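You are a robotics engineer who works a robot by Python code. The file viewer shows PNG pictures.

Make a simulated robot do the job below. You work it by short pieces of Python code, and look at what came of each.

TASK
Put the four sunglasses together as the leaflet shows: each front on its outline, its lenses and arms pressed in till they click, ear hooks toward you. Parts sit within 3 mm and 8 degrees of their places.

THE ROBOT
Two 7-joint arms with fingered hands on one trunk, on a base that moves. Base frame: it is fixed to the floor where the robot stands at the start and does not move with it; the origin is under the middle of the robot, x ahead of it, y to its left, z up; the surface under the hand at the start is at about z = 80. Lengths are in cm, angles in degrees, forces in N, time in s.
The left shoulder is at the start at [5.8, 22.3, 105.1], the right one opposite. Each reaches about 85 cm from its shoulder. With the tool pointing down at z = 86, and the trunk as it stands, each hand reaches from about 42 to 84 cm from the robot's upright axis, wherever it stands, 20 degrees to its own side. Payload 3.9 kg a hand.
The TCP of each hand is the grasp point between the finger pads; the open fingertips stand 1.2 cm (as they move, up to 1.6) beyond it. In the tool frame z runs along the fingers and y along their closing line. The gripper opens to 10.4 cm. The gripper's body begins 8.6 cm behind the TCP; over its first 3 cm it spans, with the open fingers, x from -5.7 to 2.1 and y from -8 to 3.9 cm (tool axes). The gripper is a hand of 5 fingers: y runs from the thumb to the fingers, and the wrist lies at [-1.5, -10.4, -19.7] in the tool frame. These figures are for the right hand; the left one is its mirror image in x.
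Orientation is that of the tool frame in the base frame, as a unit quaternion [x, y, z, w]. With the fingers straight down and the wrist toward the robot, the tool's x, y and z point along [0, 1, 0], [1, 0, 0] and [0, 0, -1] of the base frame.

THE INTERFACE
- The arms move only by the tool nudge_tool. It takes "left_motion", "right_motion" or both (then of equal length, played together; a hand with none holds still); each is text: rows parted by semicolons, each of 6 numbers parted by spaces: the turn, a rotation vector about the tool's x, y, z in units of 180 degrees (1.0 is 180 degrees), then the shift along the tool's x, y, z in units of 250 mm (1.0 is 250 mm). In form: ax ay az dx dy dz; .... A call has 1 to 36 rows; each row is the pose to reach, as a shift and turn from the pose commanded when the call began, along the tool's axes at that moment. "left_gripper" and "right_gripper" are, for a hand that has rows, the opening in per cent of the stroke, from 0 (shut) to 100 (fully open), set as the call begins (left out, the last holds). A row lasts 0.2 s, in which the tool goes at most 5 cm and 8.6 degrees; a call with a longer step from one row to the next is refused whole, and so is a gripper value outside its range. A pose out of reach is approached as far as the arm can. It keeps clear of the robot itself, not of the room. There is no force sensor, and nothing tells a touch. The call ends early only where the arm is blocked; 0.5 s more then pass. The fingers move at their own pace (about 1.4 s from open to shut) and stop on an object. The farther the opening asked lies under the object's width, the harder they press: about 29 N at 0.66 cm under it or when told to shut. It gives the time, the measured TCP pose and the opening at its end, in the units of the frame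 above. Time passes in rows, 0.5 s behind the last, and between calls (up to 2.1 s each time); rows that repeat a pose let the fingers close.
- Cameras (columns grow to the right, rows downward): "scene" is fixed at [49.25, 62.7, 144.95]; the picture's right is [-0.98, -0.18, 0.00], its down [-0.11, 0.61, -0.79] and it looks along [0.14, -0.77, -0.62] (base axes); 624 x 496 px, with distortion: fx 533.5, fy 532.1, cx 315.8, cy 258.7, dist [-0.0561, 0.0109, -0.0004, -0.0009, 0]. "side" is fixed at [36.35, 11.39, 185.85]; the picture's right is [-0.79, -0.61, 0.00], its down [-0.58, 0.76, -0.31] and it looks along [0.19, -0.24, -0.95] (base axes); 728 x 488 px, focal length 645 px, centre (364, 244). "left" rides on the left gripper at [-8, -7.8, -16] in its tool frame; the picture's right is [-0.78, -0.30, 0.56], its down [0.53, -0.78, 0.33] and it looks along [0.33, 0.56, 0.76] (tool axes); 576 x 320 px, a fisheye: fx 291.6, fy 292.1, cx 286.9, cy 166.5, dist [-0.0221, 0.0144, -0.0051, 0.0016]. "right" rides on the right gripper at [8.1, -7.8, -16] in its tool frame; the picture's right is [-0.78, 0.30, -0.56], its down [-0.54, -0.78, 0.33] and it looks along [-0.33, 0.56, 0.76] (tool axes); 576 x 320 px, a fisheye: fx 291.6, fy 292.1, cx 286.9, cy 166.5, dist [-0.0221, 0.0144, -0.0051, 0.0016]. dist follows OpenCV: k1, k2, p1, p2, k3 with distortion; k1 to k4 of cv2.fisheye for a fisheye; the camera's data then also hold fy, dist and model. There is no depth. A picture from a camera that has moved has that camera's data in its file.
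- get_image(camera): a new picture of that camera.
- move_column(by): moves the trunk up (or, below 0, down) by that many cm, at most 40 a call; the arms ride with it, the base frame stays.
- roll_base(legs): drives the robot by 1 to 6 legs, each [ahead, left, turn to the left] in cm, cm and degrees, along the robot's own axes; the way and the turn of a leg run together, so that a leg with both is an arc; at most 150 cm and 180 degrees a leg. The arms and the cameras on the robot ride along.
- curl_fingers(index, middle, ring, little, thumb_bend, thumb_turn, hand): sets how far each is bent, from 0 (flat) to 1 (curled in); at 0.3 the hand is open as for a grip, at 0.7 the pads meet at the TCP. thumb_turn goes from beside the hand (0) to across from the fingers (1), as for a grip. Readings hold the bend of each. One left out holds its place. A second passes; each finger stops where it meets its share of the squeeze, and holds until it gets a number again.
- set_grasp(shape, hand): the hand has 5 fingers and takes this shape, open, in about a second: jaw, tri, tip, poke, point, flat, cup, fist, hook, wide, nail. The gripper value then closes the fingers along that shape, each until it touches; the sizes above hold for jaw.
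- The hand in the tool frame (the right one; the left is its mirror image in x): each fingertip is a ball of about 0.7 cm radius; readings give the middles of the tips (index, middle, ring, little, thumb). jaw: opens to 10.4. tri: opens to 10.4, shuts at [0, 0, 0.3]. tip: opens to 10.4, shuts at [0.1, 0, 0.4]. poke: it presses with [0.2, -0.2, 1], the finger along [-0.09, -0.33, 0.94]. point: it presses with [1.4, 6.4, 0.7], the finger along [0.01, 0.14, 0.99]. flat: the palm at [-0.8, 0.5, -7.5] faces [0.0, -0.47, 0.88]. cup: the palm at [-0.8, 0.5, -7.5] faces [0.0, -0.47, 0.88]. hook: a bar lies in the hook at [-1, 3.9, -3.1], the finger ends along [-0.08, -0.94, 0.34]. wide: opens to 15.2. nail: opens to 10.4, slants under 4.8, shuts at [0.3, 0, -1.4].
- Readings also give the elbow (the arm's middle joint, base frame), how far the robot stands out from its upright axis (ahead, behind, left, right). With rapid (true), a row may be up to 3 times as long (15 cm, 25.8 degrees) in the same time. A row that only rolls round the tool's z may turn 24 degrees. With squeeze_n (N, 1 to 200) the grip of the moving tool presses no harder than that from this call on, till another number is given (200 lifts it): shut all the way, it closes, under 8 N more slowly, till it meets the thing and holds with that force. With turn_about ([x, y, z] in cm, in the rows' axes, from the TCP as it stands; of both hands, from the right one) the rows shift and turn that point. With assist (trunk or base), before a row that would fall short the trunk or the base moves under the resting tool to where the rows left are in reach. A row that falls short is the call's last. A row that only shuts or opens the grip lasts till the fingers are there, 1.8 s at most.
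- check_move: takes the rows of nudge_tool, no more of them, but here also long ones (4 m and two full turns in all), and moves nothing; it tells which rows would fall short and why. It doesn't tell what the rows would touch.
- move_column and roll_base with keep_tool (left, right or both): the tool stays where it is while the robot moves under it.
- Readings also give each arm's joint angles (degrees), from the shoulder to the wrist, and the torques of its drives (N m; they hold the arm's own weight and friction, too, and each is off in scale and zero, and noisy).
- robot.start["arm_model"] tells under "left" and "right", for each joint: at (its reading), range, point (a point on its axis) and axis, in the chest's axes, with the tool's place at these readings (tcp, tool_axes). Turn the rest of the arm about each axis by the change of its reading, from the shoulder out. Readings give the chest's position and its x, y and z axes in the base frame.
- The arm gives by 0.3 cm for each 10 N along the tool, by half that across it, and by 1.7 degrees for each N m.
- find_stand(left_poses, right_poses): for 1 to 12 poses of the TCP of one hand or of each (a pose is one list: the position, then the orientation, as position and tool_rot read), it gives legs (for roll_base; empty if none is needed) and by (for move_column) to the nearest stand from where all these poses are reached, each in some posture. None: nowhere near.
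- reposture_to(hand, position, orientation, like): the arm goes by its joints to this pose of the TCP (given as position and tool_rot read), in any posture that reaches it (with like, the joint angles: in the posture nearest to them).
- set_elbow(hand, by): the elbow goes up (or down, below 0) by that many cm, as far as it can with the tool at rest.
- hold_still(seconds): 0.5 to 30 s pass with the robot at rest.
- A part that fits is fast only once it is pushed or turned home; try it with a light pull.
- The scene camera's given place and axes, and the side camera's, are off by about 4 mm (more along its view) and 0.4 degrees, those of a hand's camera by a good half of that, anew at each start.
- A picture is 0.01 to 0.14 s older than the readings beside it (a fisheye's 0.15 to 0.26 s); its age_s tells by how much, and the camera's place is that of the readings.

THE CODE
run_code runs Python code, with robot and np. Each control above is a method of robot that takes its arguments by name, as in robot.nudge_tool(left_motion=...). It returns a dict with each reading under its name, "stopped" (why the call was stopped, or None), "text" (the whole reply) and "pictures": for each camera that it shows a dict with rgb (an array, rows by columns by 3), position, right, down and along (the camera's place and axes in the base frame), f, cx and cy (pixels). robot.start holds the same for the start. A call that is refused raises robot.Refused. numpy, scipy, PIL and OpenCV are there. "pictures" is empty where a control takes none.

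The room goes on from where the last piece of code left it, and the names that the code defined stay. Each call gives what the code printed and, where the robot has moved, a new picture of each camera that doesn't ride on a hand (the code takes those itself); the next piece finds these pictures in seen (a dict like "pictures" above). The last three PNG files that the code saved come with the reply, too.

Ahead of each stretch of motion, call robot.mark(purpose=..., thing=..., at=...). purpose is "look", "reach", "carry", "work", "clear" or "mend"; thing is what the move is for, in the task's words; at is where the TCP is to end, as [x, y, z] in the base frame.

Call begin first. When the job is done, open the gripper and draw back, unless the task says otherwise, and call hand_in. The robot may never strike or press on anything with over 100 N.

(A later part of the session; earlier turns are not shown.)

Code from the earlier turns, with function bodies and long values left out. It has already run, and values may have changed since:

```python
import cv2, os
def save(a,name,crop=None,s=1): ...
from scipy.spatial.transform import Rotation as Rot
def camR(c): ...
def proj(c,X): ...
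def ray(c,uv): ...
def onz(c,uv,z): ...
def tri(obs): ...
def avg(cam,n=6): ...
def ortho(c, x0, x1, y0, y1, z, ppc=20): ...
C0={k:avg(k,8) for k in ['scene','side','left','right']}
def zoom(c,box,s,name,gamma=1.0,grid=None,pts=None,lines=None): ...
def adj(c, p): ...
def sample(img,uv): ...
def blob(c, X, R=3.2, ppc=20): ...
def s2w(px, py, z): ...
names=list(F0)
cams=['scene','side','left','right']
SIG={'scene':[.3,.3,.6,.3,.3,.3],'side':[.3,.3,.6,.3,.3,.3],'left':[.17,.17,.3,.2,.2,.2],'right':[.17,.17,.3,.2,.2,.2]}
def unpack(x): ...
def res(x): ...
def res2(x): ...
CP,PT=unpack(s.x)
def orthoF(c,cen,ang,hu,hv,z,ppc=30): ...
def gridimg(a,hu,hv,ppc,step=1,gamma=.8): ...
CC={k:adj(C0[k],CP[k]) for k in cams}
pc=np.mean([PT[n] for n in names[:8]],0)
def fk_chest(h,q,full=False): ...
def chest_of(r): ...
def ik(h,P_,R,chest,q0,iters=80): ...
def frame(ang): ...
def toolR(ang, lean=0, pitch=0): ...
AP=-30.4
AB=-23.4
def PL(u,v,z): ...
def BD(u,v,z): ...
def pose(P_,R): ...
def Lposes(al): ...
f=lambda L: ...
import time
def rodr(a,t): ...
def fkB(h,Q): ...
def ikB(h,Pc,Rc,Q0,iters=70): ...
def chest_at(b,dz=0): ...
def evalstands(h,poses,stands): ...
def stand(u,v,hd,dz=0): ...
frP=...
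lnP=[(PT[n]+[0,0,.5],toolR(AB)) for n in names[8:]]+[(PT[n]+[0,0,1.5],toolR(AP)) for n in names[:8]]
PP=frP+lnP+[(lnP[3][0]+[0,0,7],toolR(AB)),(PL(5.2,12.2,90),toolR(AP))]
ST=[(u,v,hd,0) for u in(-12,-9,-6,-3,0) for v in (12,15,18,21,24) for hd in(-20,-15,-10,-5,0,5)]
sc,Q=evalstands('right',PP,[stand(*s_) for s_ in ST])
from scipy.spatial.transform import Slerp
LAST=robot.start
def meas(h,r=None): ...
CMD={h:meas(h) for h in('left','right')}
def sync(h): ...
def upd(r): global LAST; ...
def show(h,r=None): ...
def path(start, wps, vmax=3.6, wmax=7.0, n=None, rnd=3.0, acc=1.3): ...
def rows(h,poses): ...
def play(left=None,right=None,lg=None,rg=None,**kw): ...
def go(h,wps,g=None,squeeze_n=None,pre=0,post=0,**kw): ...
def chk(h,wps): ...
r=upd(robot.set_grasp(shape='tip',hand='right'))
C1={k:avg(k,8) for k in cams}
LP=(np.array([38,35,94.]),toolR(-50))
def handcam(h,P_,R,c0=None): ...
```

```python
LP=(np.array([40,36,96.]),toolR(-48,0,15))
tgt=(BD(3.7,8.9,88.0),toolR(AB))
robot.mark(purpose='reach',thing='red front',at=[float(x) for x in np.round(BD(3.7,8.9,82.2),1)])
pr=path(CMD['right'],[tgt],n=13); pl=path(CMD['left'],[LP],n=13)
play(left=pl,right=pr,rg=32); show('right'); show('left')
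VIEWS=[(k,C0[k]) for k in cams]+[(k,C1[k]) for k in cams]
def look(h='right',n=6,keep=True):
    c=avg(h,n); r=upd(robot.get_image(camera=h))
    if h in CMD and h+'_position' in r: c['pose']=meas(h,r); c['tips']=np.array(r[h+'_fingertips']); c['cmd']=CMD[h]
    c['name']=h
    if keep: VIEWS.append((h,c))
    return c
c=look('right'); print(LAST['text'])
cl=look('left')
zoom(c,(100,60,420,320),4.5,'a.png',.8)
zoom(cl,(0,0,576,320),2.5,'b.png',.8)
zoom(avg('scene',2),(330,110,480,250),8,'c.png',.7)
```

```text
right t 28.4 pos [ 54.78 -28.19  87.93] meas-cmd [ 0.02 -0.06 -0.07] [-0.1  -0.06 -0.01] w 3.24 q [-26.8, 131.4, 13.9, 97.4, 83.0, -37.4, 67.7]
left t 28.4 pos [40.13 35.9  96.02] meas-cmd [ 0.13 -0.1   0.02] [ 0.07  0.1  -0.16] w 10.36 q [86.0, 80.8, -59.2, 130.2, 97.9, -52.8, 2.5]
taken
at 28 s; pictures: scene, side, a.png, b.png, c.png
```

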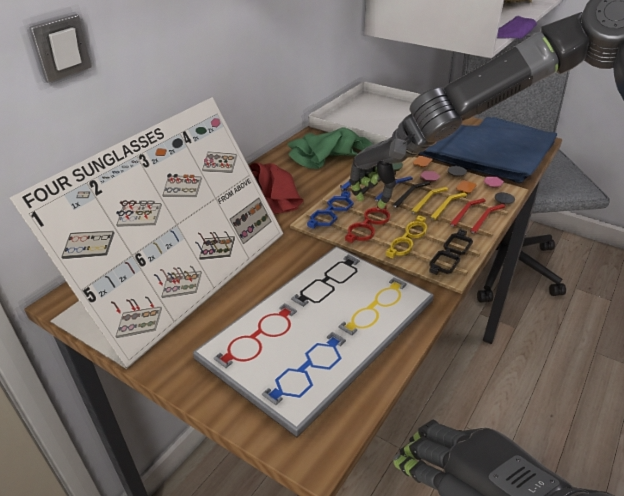

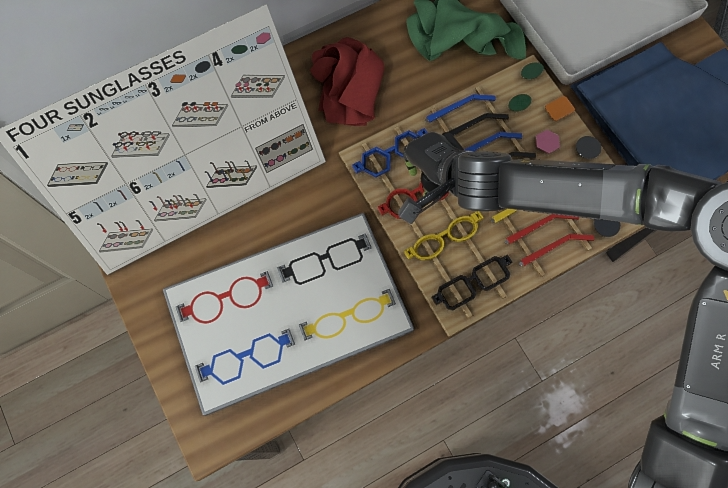

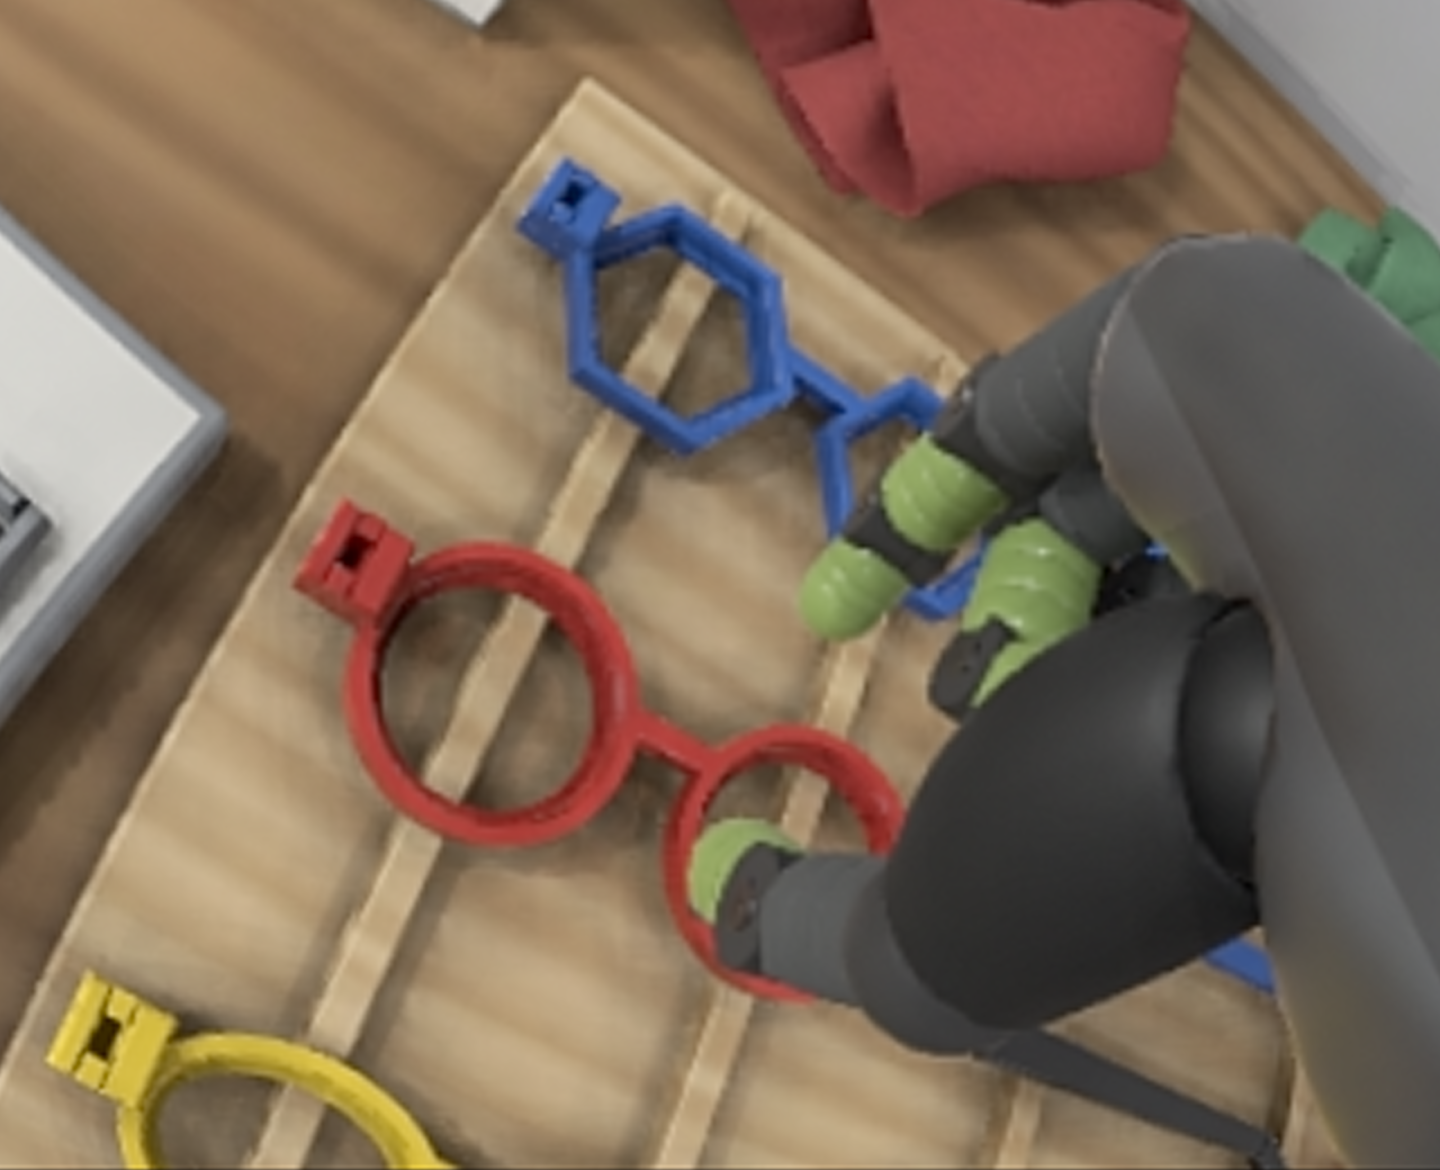

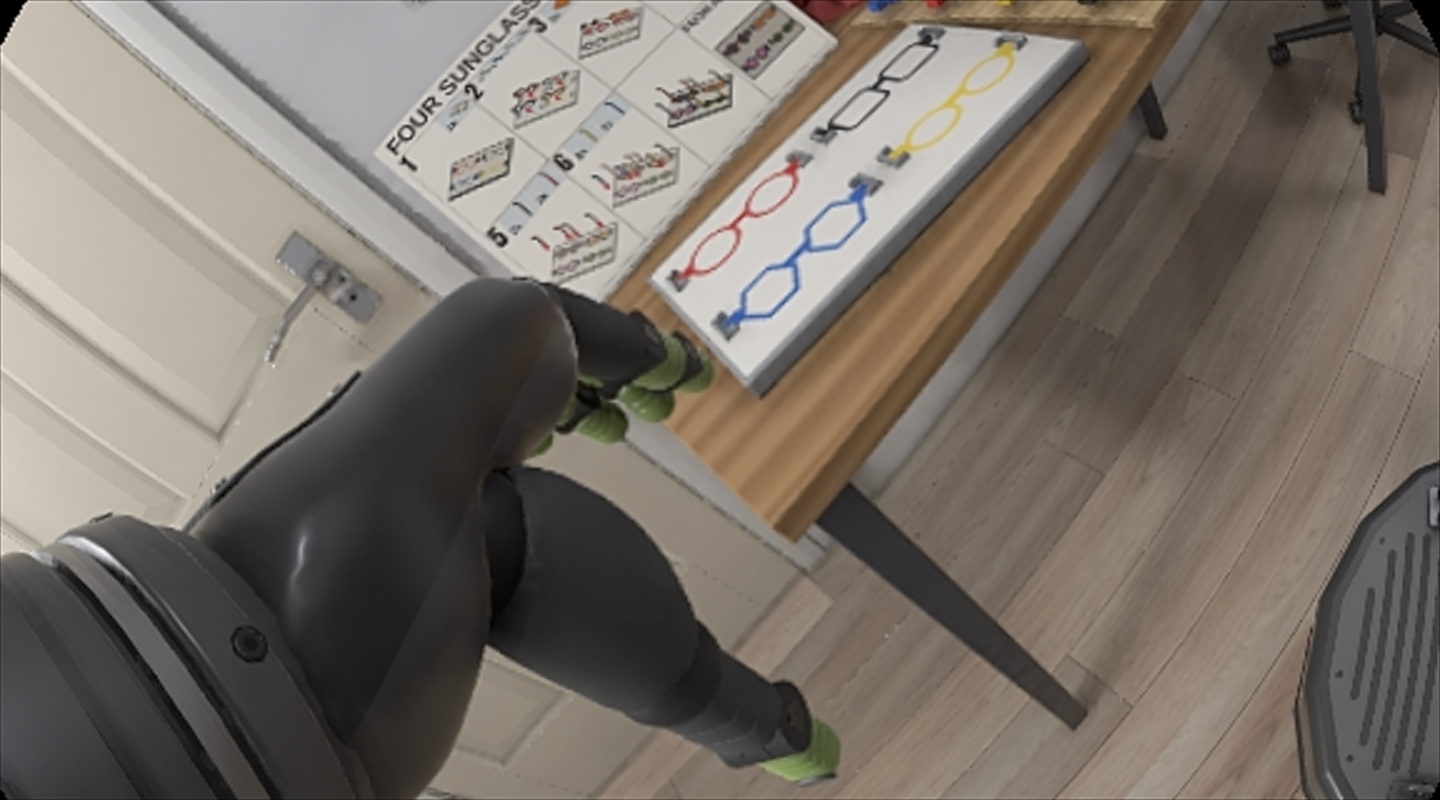

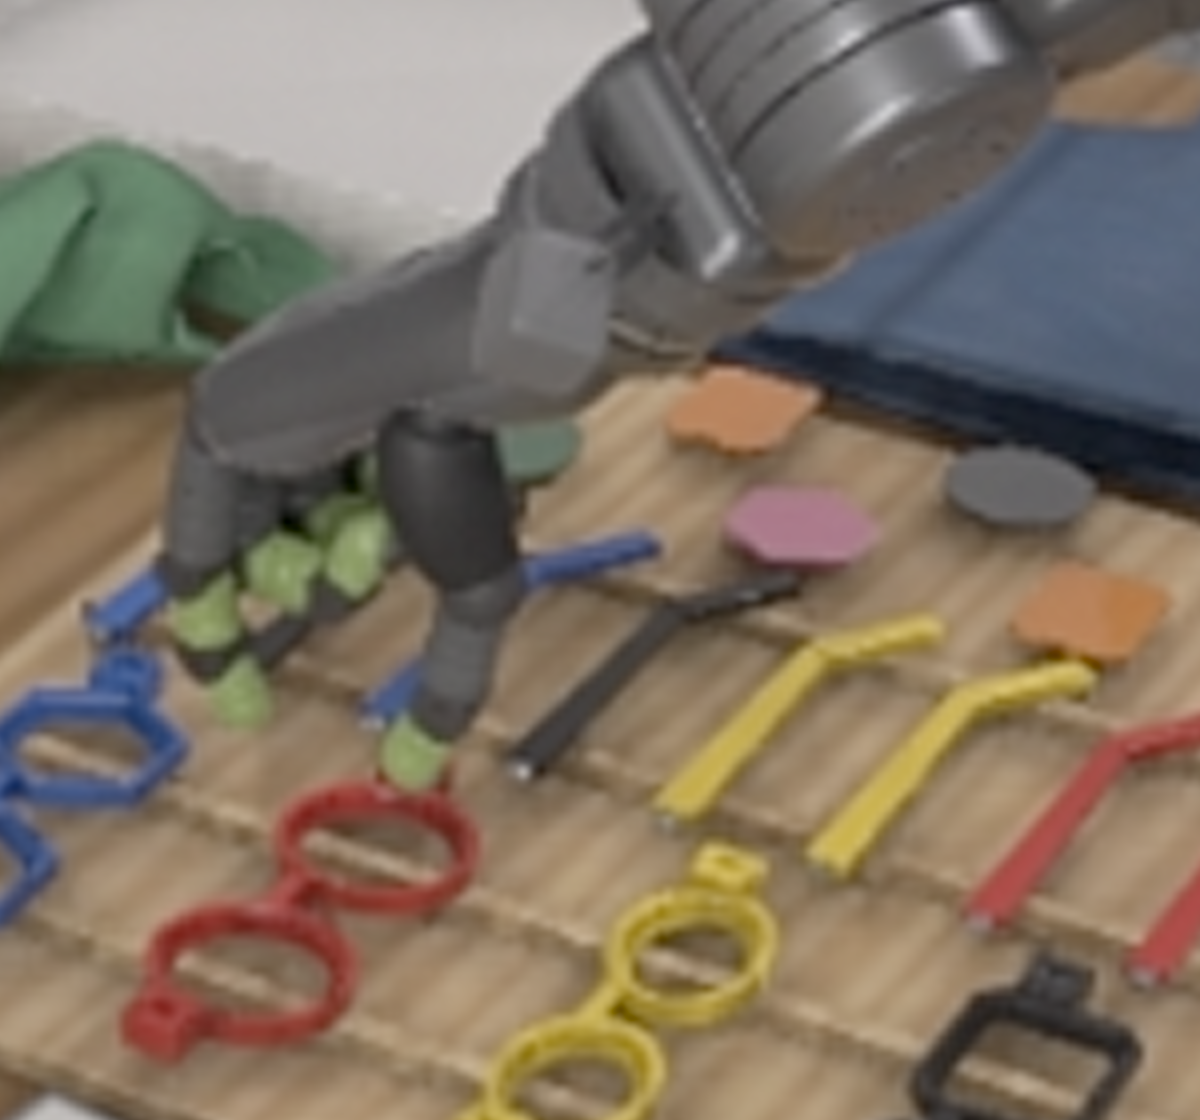

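```python
def upd(r):
    global LAST
    if 'right_position' in r: LAST=r
    if r.get('stopped'): print('STOPPED',r['stopped'])
    return r
upd(robot.hold_still(seconds=0.5)); print(LAST['right_fingertips'],LAST['chest position'],LAST['right_elbow'])
for h,cc in(('right',c),('left',cl)): cc['pose']=meas(h); cc['tips']=np.array(LAST[h+'_fingertips']); cc['cmd']=CMD[h]
def look(h='right',n=6,keep=True):
    c=avg(h,n)
    if h in CMD: c['pose']=meas(h); c['tips']=np.array(LAST[h+'_fingertips']); c['cmd']=CMD[h]
    c['name']=h
    if keep: VIEWS.append((h,c))
    return c
from scipy.ndimage import map_coordinates, gaussian_filter
# ---------- shapes (u ahead, v left), counter-clockwise
def shape(st,S,d=0):
    if st=='R':
        t=np.arange(32)*2*np.pi/32; r=S['Rr']+d; return np.c_[r*np.cos(t),r*np.sin(t)]
    if st=='Y':
        t=np.arange(32)*2*np.pi/32; a,b=S['Yu'],S['Yv']; n=np.c_[b*np.cos(t),a*np.sin(t)]; n/=np.linalg.norm(n,axis=1)[:,None]
        return np.c_[a*np.cos(t),b*np.sin(t)]+d*n
    if st=='B':
        t=np.radians(30+60*np.arange(6)); r=(S['Ba']+d)/np.cos(np.pi/6); return np.c_[r*np.cos(t),r*np.sin(t)]
    a,b,ch=S['Ku']+d,S['Kv']+d,S['Kc']+d*.586
    return np.array([[a,b-ch],[a-ch,b],[-a+ch,b],[-a,b-ch],[-a,-b+ch],[-a+ch,-b],[a-ch,-b],[a,-b+ch]])
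def rect(u0,u1,v0,v1): return np.array([[u0,v0],[u1,v0],[u1,v1],[u0,v1]])
def ring(pi,po,z0,z1):
    n=len(pi); return [(np.array([pi[i],po[i],po[(i+1)%n],pi[(i+1)%n]]),z0,z1) for i in range(n)]
def m_outline(st,S):
    out=[]
    for s_ in(1,-1):
        o=np.array([0,s_*S['dl']]); out+=ring(shape(st,S,S['oi'])+o,shape(st,S,S['oo'])+o,0,0)
        out.append((rect(S['eu']-.78,S['eu']+.78,s_*5.85,s_*7.4),0,0))
    out.append((rect(S['eu']-.4,S['eu']+.4,-1.0,1.0),0,0))
    return out
def m_front(st,S):
    out=[]
    for s_ in(1,-1):
        o=np.array([0,s_*S['dl']])
        out+=ring(shape(st,S,S['fi'])+o,shape(st,S,S['fo'])+o,0,S['fh'])
        out+=ring(shape(st,S,S['li'])+o,shape(st,S,S['fi']+.02)+o,0,S['lh'])
        out.append((rect(S['eu']-S['ew'],S['eu']+S['ew'],s_*S['e0'],s_*S['e1']),0,S['eh']))
    out.append((rect(S['bu']-S['bw'],S['bu']+S['bw'],-1.05,1.05),S['b0'],S['b1']))
    return out
def m_lens(st,S): return [(shape(st,S,0),-S['lt'],0)]
def m_arm(st,S):
    # origin: middle of the shoulder (peg end); the arm runs to -v; z=0 is its top face
    L,w0,w1=S['aL'],S['aw0'],S['aw1']; a=np.radians(S['aa']); d=np.array([-np.sin(a),-np.cos(a)]); n=np.array([np.cos(a),-np.sin(a)]); k=np.array([S['ak'],-L])
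    return [(np.array([[w0,0],[-w0,0],[S['ak']-w1,-L],[S['ak']+w1,-L]]),-S['at'],0),(np.array([k+n*S['aw2'],k-n*S['aw2'],k+d*S['ah']-n*S['aw2'],k+d*S['ah']+n*S['aw2']]),-S['at'],0)]
S0=dict(Rr=2.25,Yu=1.55,Yv=2.28,Ba=2.0,Ku=1.78,Kv=2.3,Kc=.35,dl=3.36,oi=0.05,oo=.42,eu=.7,fi=.03,fo=.42,fh=.65,li=-.15,lh=.2,ew=.78,e0=5.85,e1=7.4,eh=1.1,bu=.7,bw=.25,b0=0.1,b1=.5,lt=.25,
        aL=9.5,aw0=.6,aw1=.4,aw2=.38,aa=35,ah=3.9,at=.4,ak=0.,px=5.2,py=8.8)
MOD={'outline':m_outline,'front':m_front,'lens':m_lens,'arm':m_arm}
def verts(prs):
    return np.concatenate([np.r_[np.c_[p,np.full(len(p),z0)],np.c_[p,np.full(len(p),z1)]] for p,z0,z1 in prs])
def topo(prs):
    E=[];I=[];o=0
    for p,z0,z1 in prs:
        n=len(p); I.append(np.arange(o,o+2*n))
        for i in range(n):
            j=(i+1)%n; E.append((o+n+i,o+n+j))
            if z1!=z0: E+= [(o+i,o+j),(o+i,o+n+i)]
        o+=2*n
    return np.array(E),I
def Tm(p): # x,y,z,yaw[,rx,ry] -> (P,R)
    R=frame(p[3])
    if len(p)>4: R=R@Rot.from_rotvec(np.radians([p[4],p[5],0])).as_matrix()
    return np.array(p[:3],float),R
def xf(T,V): return V@T[1].T+T[0]
def sil_samples(c,prs,T,step=1.5,ss=6):
    V=xf(T,verts(prs)); E,I=topo(prs); uv=proj(c,V)
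    H,W=c['rgb'].shape[:2]
    if ((V-c['position'])@c['along']).min()<1: return None
    lo=np.floor(uv.min(0))-4; hi=np.ceil(uv.max(0))+4
    if hi[0]<0 or hi[1]<0 or lo[0]>W or lo[1]>H or (hi-lo).max()>500: return None
    L=np.linalg.norm(uv[E[:,0]]-uv[E[:,1]],axis=1); k=np.maximum(1,np.round(L/step)).astype(int); k[L<.6]=0
    e=np.repeat(np.arange(len(E)),k); t=np.concatenate([(np.arange(n)+.5)/n for n in k if n>0])
    a,b=E[e,0],E[e,1]; X=V[a]*(1-t[:,None])+V[b]*t[:,None]; p=proj(c,X)
    tg=proj(c,X+.001*(V[b]-V[a]))-p; tg/=np.linalg.norm(tg,axis=1)[:,None]+1e-12; nr=np.c_[-tg[:,1],tg[:,0]]
    M=np.zeros((int((hi[1]-lo[1])*ss),int((hi[0]-lo[0])*ss)),np.uint8)
    for idx in I:
        q=cv2.convexHull(np.round((uv[idx]-lo)*ss*16).astype(np.int32)); cv2.fillConvexPoly(M,q,1,8,4)
    def ins(q):
        q=np.round((q-lo)*ss).astype(int); return M[np.clip(q[:,1],0,M.shape[0]-1),np.clip(q[:,0],0,M.shape[1]-1)]>0
    off=.35+ (L[e]>40)*.5
    i1,i2=ins(p+nr*off[:,None]),ins(p-nr*off[:,None]); nr[i1]*=-1
    ok=(i1!=i2)&~ins(p+nr*1.2)&~ins(p+nr*2.2)&(p[:,0]>4)&(p[:,0]<W-5)&(p[:,1]>4)&(p[:,1]<H-5)
    return dict(a=a[ok],b=b[ok],t=t[ok],p=p[ok],n=nr[ok])
def sub(s_,ok): return {k:v[ok] for k,v in s_.items()}
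def feat(img,col):
    f=np.asarray(img,np.float32); R,G,B=f[...,0],f[...,1],f[...,2]
    return {'R':R-1.5*G,'Y':(R+G)/2-1.7*B,'B':B-R,'K':-(R*.6+G*.4),'pink':B+.3*R-1.3*G,'green':G-1.4*R,'orange':R-.7*G-1.0*B,'grey':B*.8-R*1.3}[col]
def find_edges(c,s_,col,rng=2.5,ming=5):
    F=feat(c['rgb'],col); ds=np.arange(-rng-1.5,rng+1.51,.25)
    q=s_['p'][:,None]+ds[None,:,None]*s_['n'][:,None]
    pr=map_coordinates(F,[q[...,1],q[...,0]],order=1,mode='nearest')
    from scipy.ndimage import gaussian_filter1d
    g=-gaussian_filter1d(pr,2.4,axis=1,order=1,mode='nearest')*4
    m=abs(ds)<=rng; gg=np.where(m,g,-1e9); i=gg.argmax(1); r_=np.arange(len(i))
    y0,y1,y2=g[r_,i-1],g[r_,i],g[r_,i+1]; ok=(y1>=y0)&(y1>=y2)&(y1>ming)
    d=ds[i]+.25*.5*(y0-y2)/np.minimum(y0-2*y1+y2,-1e-6)
    if ok.sum()>5: ok&=y1>.4*np.median(y1[ok])
    o=dict(s_); o['e']=s_['p']+d[:,None]*s_['n']; o['g']=y1
    return sub(o,ok)
def eres(c,V,s_):
    X=V[s_['a']]*(1-s_['t'][:,None])+V[s_['b']]*s_['t'][:,None]
    return np.sum((s_['e']-proj(c,X))*s_['n'],1)
def b2(u,v,z,zsrc=83.2,cam='side'): return onz(CC[cam],proj(CC[cam],BD(u,v,zsrc)),z)
OBJ={}
for st,(u,v) in dict(B=(12.15,8.65),R=(3.3,8.9),Y=(-5.5,9.3),K=(-14.35,9.45)).items():
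    p=b2(u,v,82.0); OBJ['f'+st]=dict(kind='front',st=st,col=st,p=np.array([p[0],p[1],81.6,AB]))
for n,st,col in [('g1','Y','green'),('g2','Y','green'),('p1','B','pink'),('p2','B','pink'),('o1','K','orange'),('o2','K','orange'),('k1','R','grey'),('k2','R','grey')]:
    OBJ[n]=dict(kind='lens',st=st,col=col,p=np.r_[PT[n],AB])
OBJ['o2']['p'][:3]=b2(4.65,-21.8,82.03)
for i,st in enumerate('BKBKYYRR'):
    p=b2(14.7-i*4.36,-.1+i*.1,82.0); OBJ['a%d'%i]=dict(kind='arm',st=st,col=st,p=np.r_[p,AB])
PLATE=np.r_[pc,AP]
def outlineT(st,plate,S):
    su,sv={'R':(1,1),'K':(1,-1),'B':(-1,1),'Y':(-1,-1)}[st]
    P_,R=Tm(plate); return P_+R@np.array([su*S['px'],sv*S['py'],0]),R
def draw(c,items,box,s,name,gamma=.8):
    pts=[]
    for prs,T in items:
        q=sil_samples(c,prs,T,step=1.0)
        if q is not None: pts.append(q['p'])
    return zoom(c,box,s,name,gamma,pts=np.concatenate(pts))
def items_all(S): return [(MOD[o['kind']](o['st'],S),Tm(o['p'])) for o in OBJ.values()]+[(m_outline(st,S),outlineT(st,PLATE,S)) for st in 'RKBY']
draw(adj(c,CP['right']),items_all(S0),(100,60,420,320),4.5,'a.png')
draw(adj(C1['side'],CP['side']),items_all(S0),(330,40,650,320),4.5,'b.png')
draw(CC['right'],items_all(S0),(0,0,340,320),4,'c.png')
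```

```text
[[-0.01, 2.28, 0.39], [-0.92, -0.34, -4.69], [-2.47, -0.75, -5.59], [-3.55, -0.82, -6.11], [0.04, -2.39, 0.25]] [0.06, 15.08, 105.76] [18.36, -31.43, 121.84]
at 29 s; pictures: scene, side, a.png, b.png, c.png
```

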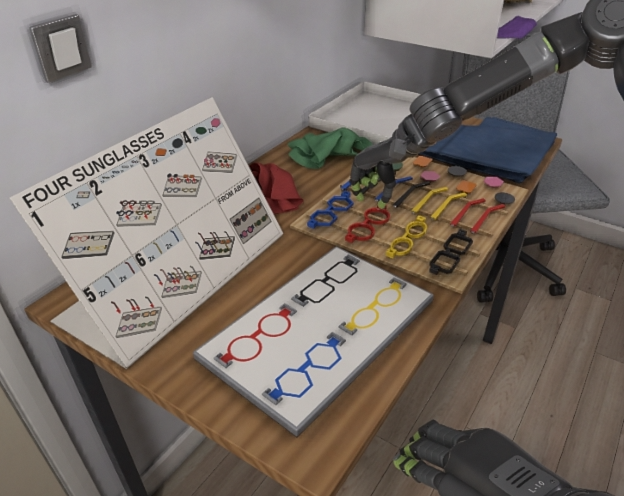

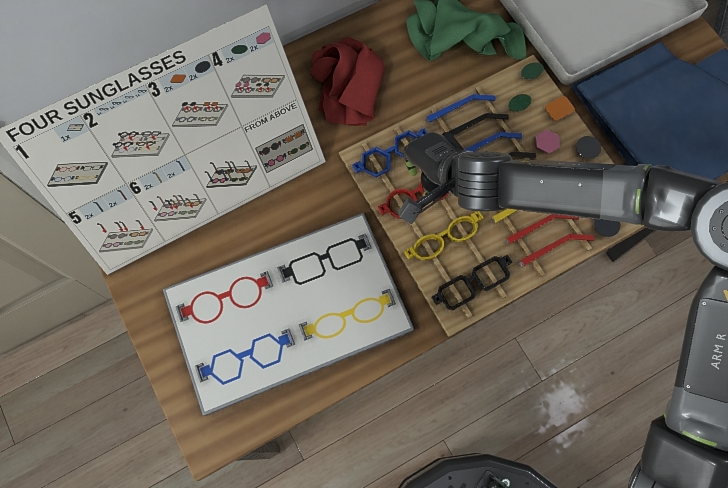

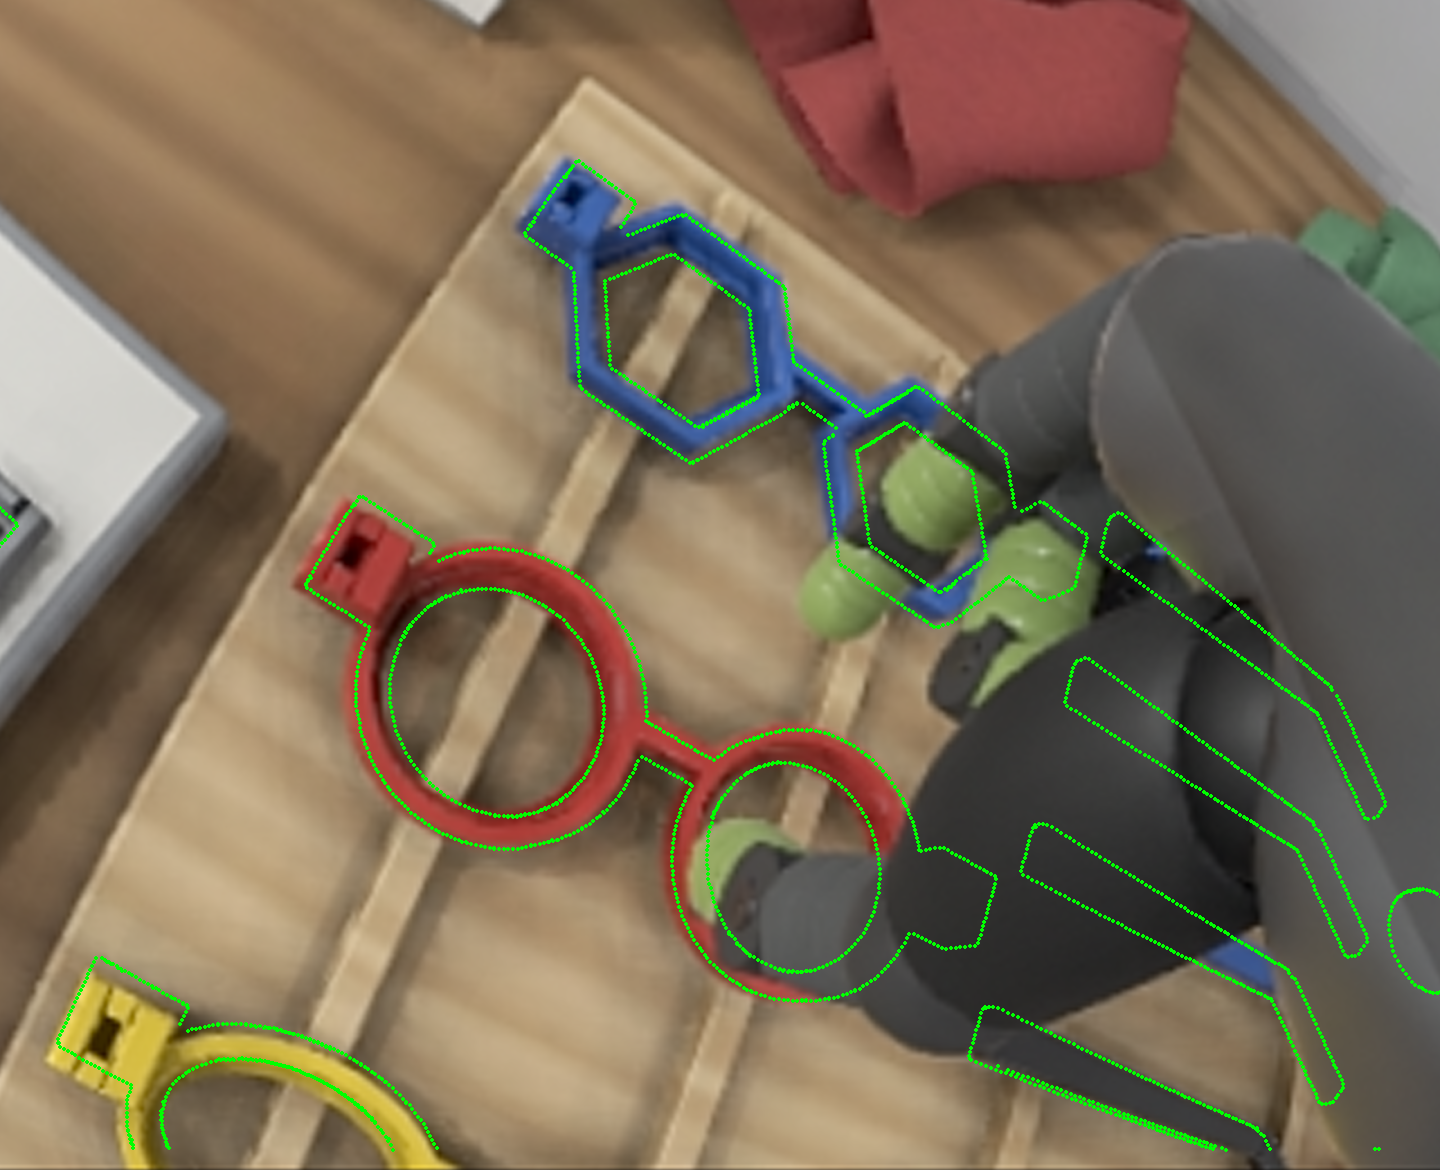

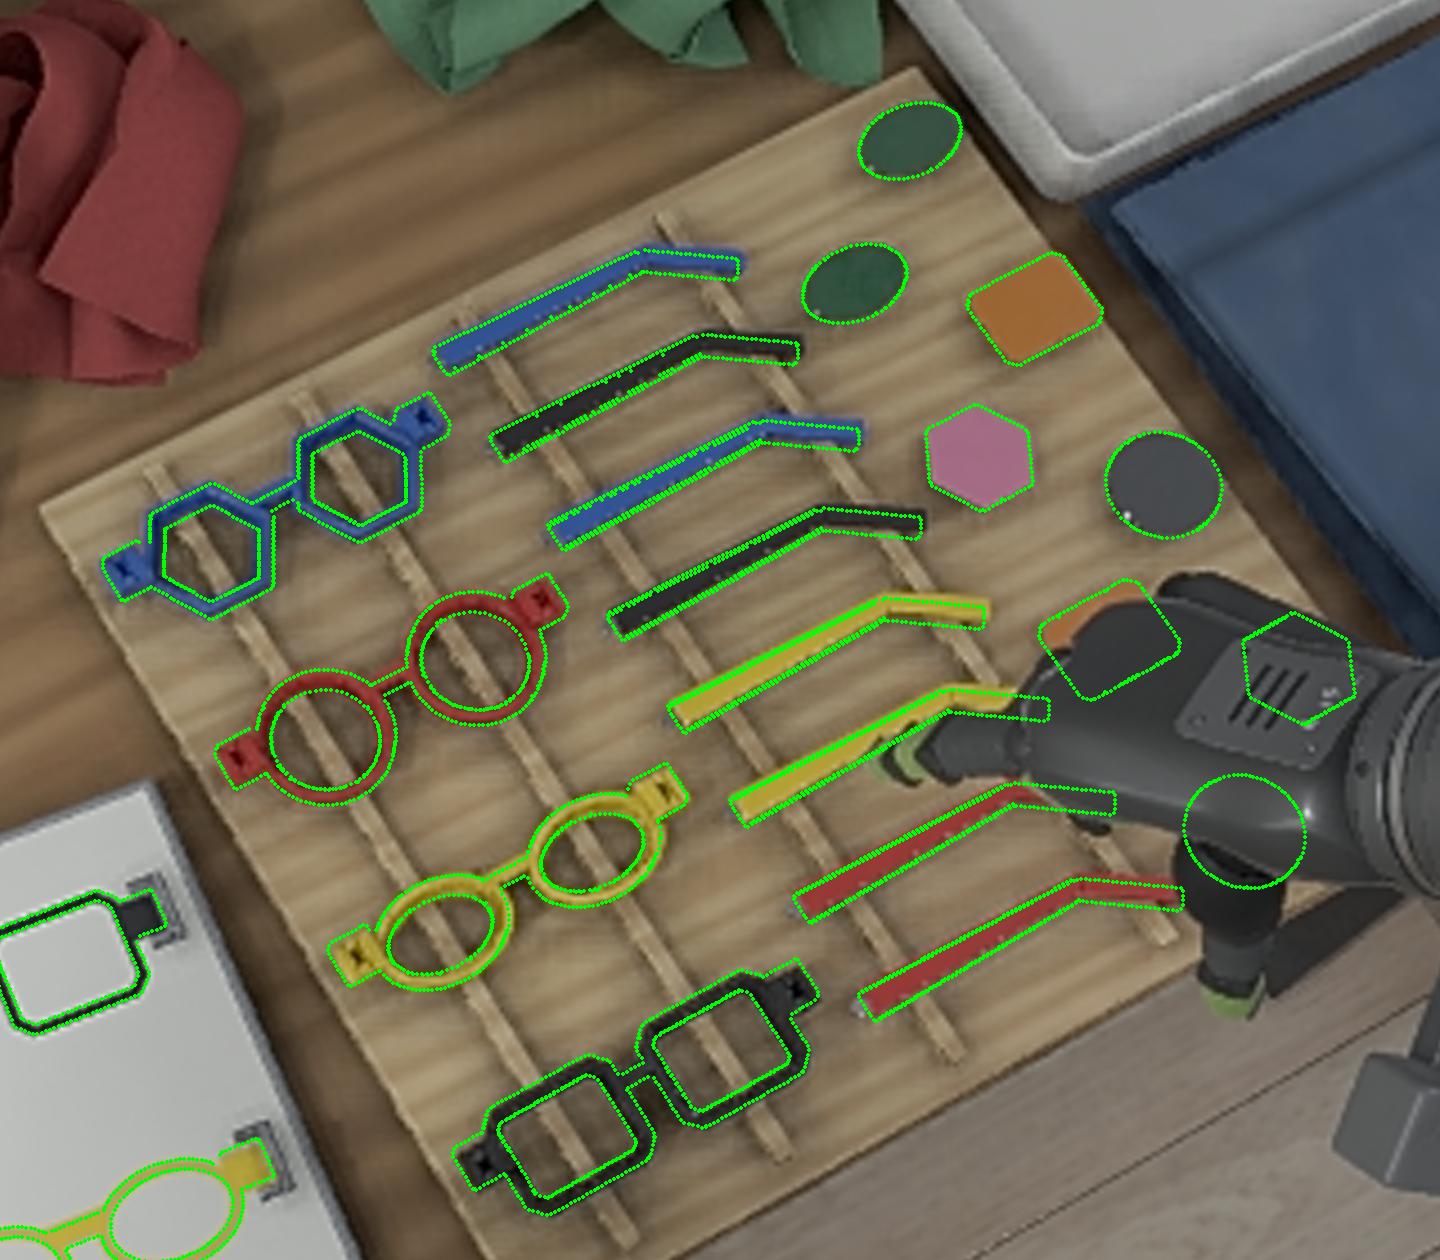

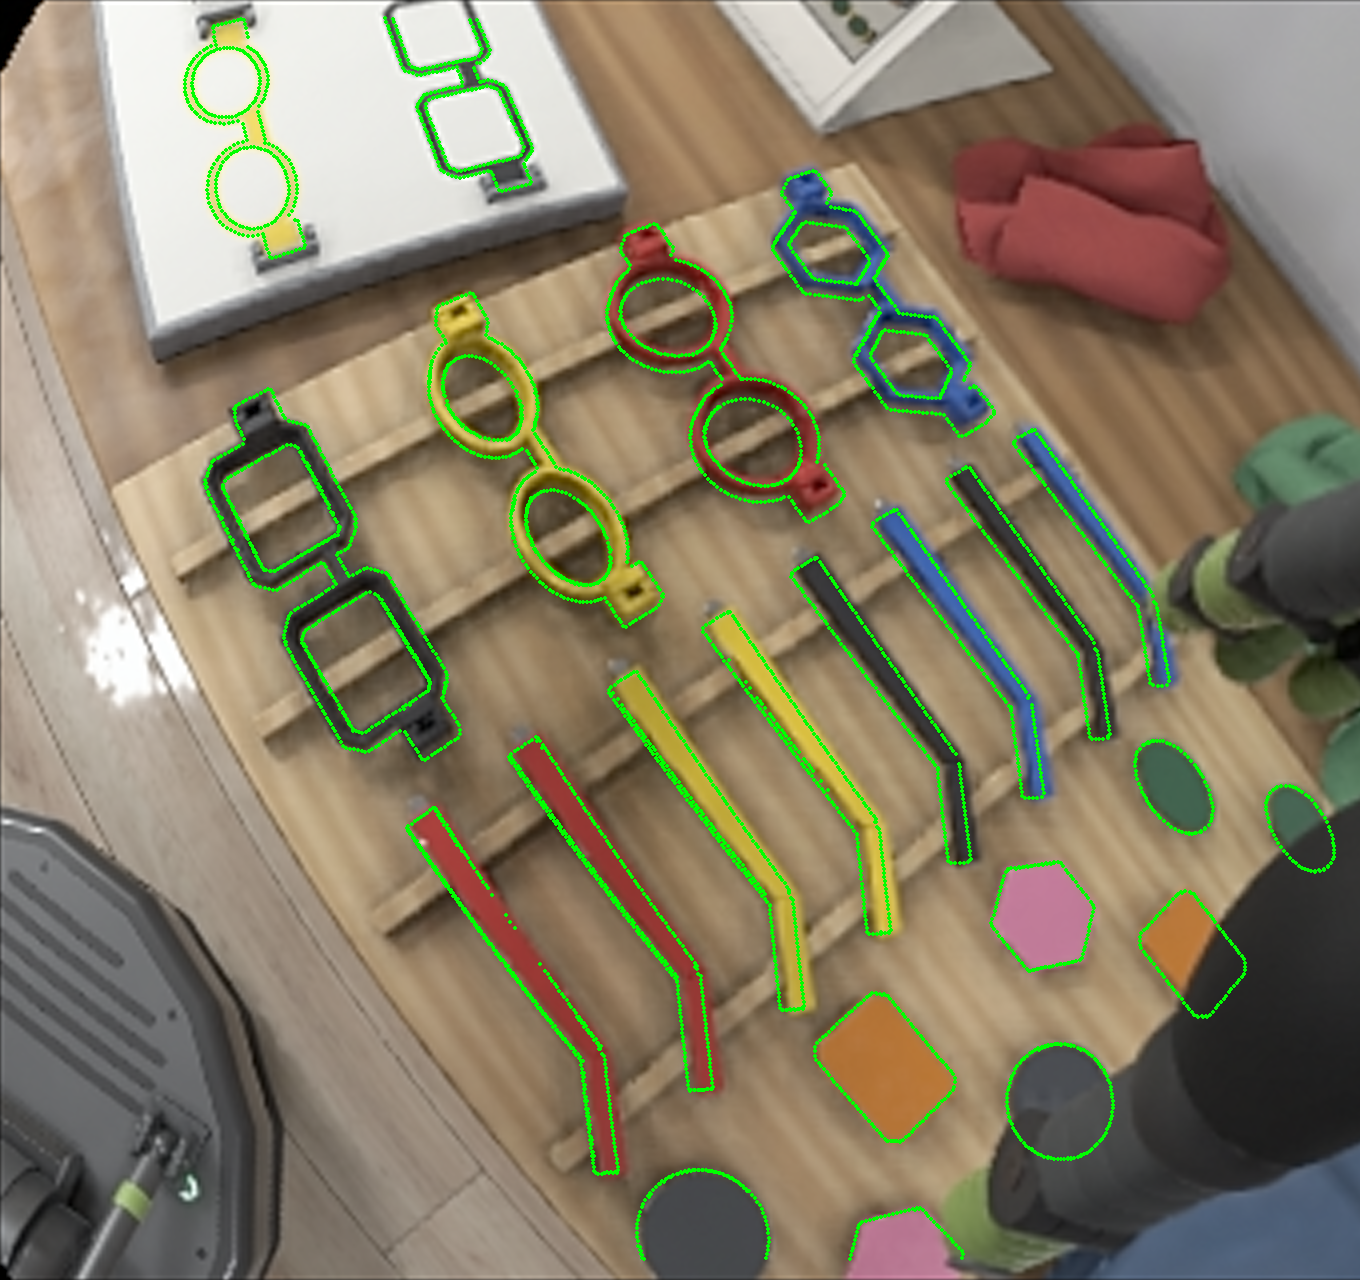

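```python
def segd(p,a,b):
    a=np.array(a,float);b=np.array(b,float); t=np.clip((p-a)@(b-a)/((b-a)@(b-a)),0,1); return np.linalg.norm(p-a-t[:,None]*(b-a),axis=1),t
def inpoly(p,poly):
    poly=np.array(poly,np.float32); return np.array([cv2.pointPolygonTest(poly,(float(x),float(y)),False)>=0 for x,y in p],bool)
def handmask(c,p):
    h=c['name']; q=p.copy(); tp=proj(c,xf(c['pose'],c['tips']))
    if h=='left': q[:,0]=574-q[:,0]; tp[:,0]=574-tp[:,0]
    m=inpoly(q,[(338,140),(348,112),(382,106),(440,146),(510,212),(580,220),(580,325),(378,325),(370,270),(300,230),(312,168)])
    d,t=segd(q,tp[0],(352,136)); m|=d<14+t*12
    d,t=segd(q,tp[4],(305,272)); m|=d<17+t*10
    d,t=segd(q,(312,262),(370,228)); m|=d<46
    if c['tips'][1][2]>-2:
        for k in(1,2,3): d,t=segd(q,tp[k],(360,150)); m|=d<20
    return m
MAN={}
def occl(c,p):
    if c['name'] in('left','right'): return handmask(c,p)
    m=np.zeros(len(p),bool)
    for poly in c.get('polys',[]): m|=inpoly(p,poly)
    return m
for k in cams: C0[k]['name']=k; C1[k]['name']=k
for h in('left','right'):
    C0[h]['pose']=meas(h,robot.start); C0[h]['tips']=np.array(robot.start[h+'_fingertips'])
C1['right']['pose']=(np.array([32.04,-26.81,105.42]),Rot.from_quat([.708,.707,.002,0]).as_matrix()); C1['right']['tips']=np.array([[0.02,5.86,.15],[-.86,-.28,-4.32],[-2.51,-.76,-5.13],[-3.56,-.96,-5.64],[-.01,-5.87,.22]])
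C1['left']['pose']=(np.array([41.73,13.02,112.19]),Rot.from_quat([.708,.707,0,-.001]).as_matrix()); C1['left']['tips']=C0['left']['tips']
C0['side']['polys']=[[(312,300),(345,264),(395,268),(440,305),(500,250),(540,245),(545,280),(520,340),(400,380),(312,335)],[(560,130),(575,85),(728,60),(728,200),(630,180)]]
C1['side']['polys']=[[(520,195),(555,185),(590,162),(728,160),(728,320),(590,270),(585,232),(520,220)]]
C0['scene']['polys']=[[(388,175),(390,120),(440,70),(624,0),(624,330),(490,330),(484,235),(506,205),(506,170),(484,170),(476,110),(440,135),(410,170)]]
C1['scene']['polys']=[[(396,240),(400,190),(425,155),(470,120),(624,0),(624,330),(512,240),(510,180),(465,185),(425,240)]]
Cs2=avg('scene',2); Cs2['name']='scene'; Cs2['polys']=[[(346,205),(350,155),(400,115),(520,30),(624,0),(624,80),(440,150),(405,165),(392,212)]]
Cd2=avg('side',2); Cd2['name']='side'; Cd2['polys']=[[(398,180),(402,135),(440,128),(470,150),(728,150),(728,250),(640,228),(495,215),(455,205),(420,226),(395,220)]]
VIEWS+=[('scene',Cs2),('side',Cd2)]
_vc={}
def mverts(kind,st,S):
    key=(kind,st,tuple(S.values()))
    if key not in _vc:
        if len(_vc)>3000: _vc.clear()
        _vc[key]=verts(MOD[kind](st,S))
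    return _vc[key]
def gn(Pm,prior,blocks,iters=3,hub=.35,verbose=True):
    # Pm: dict name->value; prior: name->(mean,sd); blocks: (deps,func,weight)
    keys=list(prior); ix={k:i for i,k in enumerate(keys)}; n=len(keys)
    for it in range(iters):
        H=np.diag([1/prior[k][1]**2 for k in keys]); g=np.array([(Pm[k]-prior[k][0])/prior[k][1]**2 for k in keys]); allr=[]
        for deps,fn,w in blocks:
            r=fn(Pm); allr.append(r); ds=[k for k in deps if k in ix]; J=np.zeros((len(r),len(ds)))
            for j,k in enumerate(ds):
                Pm[k]+=1e-4; J[:,j]=(fn(Pm)-r)/1e-4; Pm[k]-=1e-4
            W=w**2/(1+(r/hub)**2) if hub else np.full(len(r),w**2); ii=[ix[k] for k in ds]
            H[np.ix_(ii,ii)]+=J.T@(J*W[:,None]); g[ii]+=J.T@(W*r)
        dx=-np.linalg.solve(H,g)
        for k in keys: Pm[k]+=dx[ix[k]]
    sd=dict(zip(keys,np.sqrt(np.diag(np.linalg.inv(H)))))
    allr=np.concatenate(allr)
    if verbose: print('n',len(allr),'mad',round(float(np.median(abs(allr))),3),'step',round(float(abs(dx).max()),3))
    return sd
Pm={}; prior={}
def addp(k,v,sd,mean=None): Pm[k]=float(v); prior[k]=(float(v if mean is None else mean),sd)
for k in cams:
    for j in range(6): addp((k,j),CP[k][j],SIG[k][j],0)
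    for col in ['R','Y','B','K','pink','green','orange','grey']: addp(('bias',k,col),0,.15)
for k,v in S0.items(): addp(k,v,2 if k=='aa' else .15)
for n,o in OBJ.items():
    addp((n,0),o['p'][0],1);addp((n,1),o['p'][1],1);addp((n,3),o['p'][3],2)
addp('zfront',81.6,.5); addp('zlens',82.0,.5); addp('zarm',82.0,.5)
for j in range(4): addp(('plate',j),PLATE[j],1)
DEP={'front':['dl','fi','fo','fh','li','lh','eu','ew','e0','e1','eh','bu','bw','b0','b1'],'outline':['dl','oi','oo','eu','px','py'],'lens':['lt'],'arm':['aL','aw0','aw1','aw2','aa','ah','at','ak']}
SD={'R':['Rr'],'Y':['Yu','Yv'],'B':['Ba'],'K':['Ku','Kv','Kc']}
def getS(Pm): return {k:Pm[k] for k in S0}
def viewcam(Pm,i):
    k,c=VIEWS[i]; p=np.array([Pm[(k,j)] for j in range(6)])
    if k in('left','right'):
        c=dict(c); d=np.array([Pm.get(('v',i,j),0.) for j in range(6)]); dR=Rot.from_rotvec(np.radians(d[3:])).as_matrix(); P0=c['pose'][0]
        c['position']=P0+d[:3]+dR@(c['position']-P0)
        for a in('right','down','along'): c[a]=dR@c[a]
        c['pose']=(P0+d[:3],dR@c['pose'][1])
    return adj(c,p)
def objT(Pm,n):
    if n[0]=='O': return outlineT(n[1],[Pm[('plate',j)] for j in range(4)],Pm)
    return Tm([Pm[(n,0)],Pm[(n,1)],Pm['z'+OBJ[n]['kind']],Pm[(n,3)]])
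def info(n): return ('outline',n[1],n[1]) if n[0]=='O' else (OBJ[n]['kind'],OBJ[n]['st'],OBJ[n]['col'])
ALLN=list(OBJ)+['OR','OK','OB','OY']
GONE={}   # name -> index of the first view in which it no longer lies as at the start
def mkblocks(views,rng):
    B=[]; S=getS(Pm)
    for i in views:
        k,c0=VIEWS[i]
        if k in('left','right') and ('v',i,0) not in Pm:
            for j in range(6): addp(('v',i,j),0,.07 if j<3 else .08)
        c=viewcam(Pm,i)
        for n in ALLN:
            if i>=GONE.get(n,1e9): continue
            kind,st,col=info(n); s_=sil_samples(c,MOD[kind](st,S),objT(Pm,n))
            if s_ is None or len(s_['p'])<8: continue
            s_=sub(s_,~occl(c,s_['p']))
            if kind=='outline':
                V=mverts(kind,st,S); s_=sub(s_,(abs(V[s_['a'],1])<5.8))
            if len(s_['p'])<12: continue
            s_=find_edges(c,s_,col,rng)
            if len(s_['p'])<12: continue
            def fn(Pm,i=i,n=n,s_=s_,k=k,kind=kind,st=st,col=col):
                return eres(viewcam(Pm,i),xf(objT(Pm,n),mverts(kind,st,getS(Pm))),s_)-Pm[('bias',k,col)]
            deps=[(k,j) for j in range(6)]+[('v',i,j) for j in range(6)]+[('bias',k,col)]+DEP[kind]+(SD[st] if kind!='arm' else [])+([('plate',j) for j in range(4)] if kind=='outline' else [(n,0),(n,1),(n,3),'z'+kind])
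            B.append((deps,fn,1/.6))
    return B
def report(sd):
    for k in cams: print(k,np.round([Pm[(k,j)] for j in range(6)],2),np.round([sd[(k,j)] for j in range(6)],2))
    print({k:round(Pm[k],3) for k in S0}); print({k:(round(Pm[k],2),round(sd[k],2)) for k in('zfront','zlens','zarm')},np.round([Pm[('plate',j)] for j in range(4)],2))
    for i in range(len(VIEWS)):
        if ('v',i,0) in Pm: print(i,VIEWS[i][0],np.round([Pm[('v',i,j)] for j in range(6)],2))
t0=time.time()
for rng in(3.5,2.0,1.5):
    sd=gn(Pm,prior,mkblocks(range(len(VIEWS)),rng),iters=2,hub=1.0 if rng>3 else .4); print(time.time()-t0)
report(sd)
for n in OBJ: print(n,np.round([Pm[(n,0)],Pm[(n,1)],Pm[(n,3)]],2))
print({k[1:]:round(v,2) for k,v in Pm.items() if k[0]=='bias'})
def items_now(i): S=getS(Pm); return [(MOD[info(n)[0]](info(n)[1],S),objT(Pm,n)) for n in ALLN if i<GONE.get(n,1e9)]
draw(viewcam(Pm,8),items_now(8),(100,60,420,320),4.5,'a.png')
```

```text
n 27935 mad 0.18 step 0.193
7.7940943241119385
n 29762 mad 0.158 step 0.079
15.404958009719849
n 31686 mad 0.153 step 0.108
23.54994535446167
scene [-0.18  0.03  0.36 -0.48  0.05  0.27] [0.12 0.11 0.17 0.03 0.06 0.05]
side [-0.4  -0.25  0.23 -0.05  0.35 -0.12] [0.11 0.11 0.19 0.05 0.05 0.07]
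left [ 0.06  0.34 -0.21  0.05 -0.09  0.04] [0.11 0.09 0.12 0.07 0.06 0.07]
right [ 0.17 -0.03  0.13  0.01 -0.08 -0.24] [0.09 0.09 0.13 0.07 0.06 0.07]
{'Rr': np.float64(2.224), 'Yu': np.float64(1.525), 'Yv': np.float64(2.282), 'Ba': np.float64(2.012), 'Ku': np.float64(1.774), 'Kv': np.float64(2.281), 'Kc': np.float64(0.398), 'dl': np.float64(3.347), 'oi': np.float64(0.068), 'oo': np.float64(0.435), 'eu': np.float64(0.679), 'fi': np.float64(0.033), 'fo': np.float64(0.43), 'fh': np.float64(0.502), 'li': np.float64(-0.141), 'lh': np.float64(0.057), 'ew': np.float64(0.729), 'e0': np.float64(5.969), 'e1': np.float64(7.325), 'eh': np.float64(0.738), 'bu': np.float64(0.851), 'bw': np.float64(0.313), 'b0': np.float64(0.256), 'b1': np.float64(0.399), 'lt': np.float64(0.23), 'aL': np.float64(9.534), 'aw0': np.float64(0.578), 'aw1': np.float64(0.382), 'aw2': np.float64(0.456), 'aa': np.float64(33.436), 'ah': np.float64(4.011), 'at': np.float64(0.006), 'ak': np.float64(-0.009), 'px': np.float64(5.189), 'py': np.float64(8.793)}
{'zfront': (np.float64(81.9), np.float64(0.12)), 'zlens': (np.float64(81.98), np.float64(0.13)), 'zarm': (np.float64(82.14), np.float64(0.12))} [ 59.86   1.06  81.91 -30.35]
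2 left [-0.05  0.1  -0.07  0.08  0.03  0.04]
3 right [-0.   -0.   -0.05  0.05 -0.    0.03]
6 left [ 0.   -0.08  0.04 -0.05 -0.06 -0.06]
7 right [-0.   -0.02  0.1   0.01  0.02  0.03]
8 right [ 0.02 -0.01 -0.04 -0.05  0.04 -0.03]
9 left [-0.    0.01  0.01 -0.02  0.01 -0.01]
fB [ 62.85 -31.73 -23.34]
fR [ 54.59 -28.2  -23.34]
fY [ 46.4  -24.66 -22.86]
fK [ 38.08 -21.1  -23.34]
g1 [ 50.63 -54.26 -23.16]
g2 [ 52.51 -61.23 -22.11]
p1 [ 42.39 -50.74 -22.77]
p2 [ 27.72 -50.66 -23.24]
o1 [ 34.15 -47.19 -23.07]
o2 [ 44.29 -57.53 -22.21]
k1 [ 25.86 -43.61 -24.1 ]
k2 [ 35.99 -54.14 -23.46]
a0 [ 61.83 -41.15 -23.35]
a1 [ 57.75 -39.42 -23.23]
a2 [ 53.76 -37.7  -23.24]
a3 [ 49.69 -35.94 -23.18]
a4 [ 45.57 -34.29 -23.51]
a5 [ 41.52 -32.48 -23.32]
a6 [ 37.6  -30.75 -23.28]
a7 [ 33.57 -29.02 -23.37]
{('scene', 'R'): np.float64(0.35), ('scene', 'Y'): np.float64(0.58), ('scene', 'B'): np.float64(0.51), ('scene', 'K'): np.float64(0.3), ('scene', 'pink'): np.float64(-0.04), ('scene', 'green'): np.float64(0.04), ('scene', 'orange'): np.float64(0.17), ('scene', 'grey'): np.float64(0.11), ('side', 'R'): np.float64(0.23), ('side', 'Y'): np.float64(0.37), ('side', 'B'): np.float64(0.31), ('side', 'K'): np.float64(0.21), ('side', 'pink'): np.float64(0.05), ('side', 'green'): np.float64(-0.08), ('side', 'orange'): np.float64(-0.07), ('side', 'grey'): np.float64(0.06), ('left', 'R'): np.float64(0.45), ('left', 'Y'): np.float64(0.55), ('left', 'B'): np.float64(0.51), ('left', 'K'): np.float64(0.35), ('left', 'pink'): np.float64(0.0), ('left', 'green'): np.float64(0.0), ('left', 'orange'): np.float64(0.0), ('left', 'grey'): np.float64(0.0), ('right', 'R'): np.float64(0.36), ('right', 'Y'): np.float64(0.5), ('right', 'B'): np.float64(0.42), ('right', 'K'): np.float64(0.38), ('right', 'pink'): np.float64(0.1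), ('right', 'green'): np.float64(0.02), ('right', 'orange'): np.float64(-0.02), ('right', 'grey'): np.float64(0.02)}
at 29 s; pictures: a.png
```

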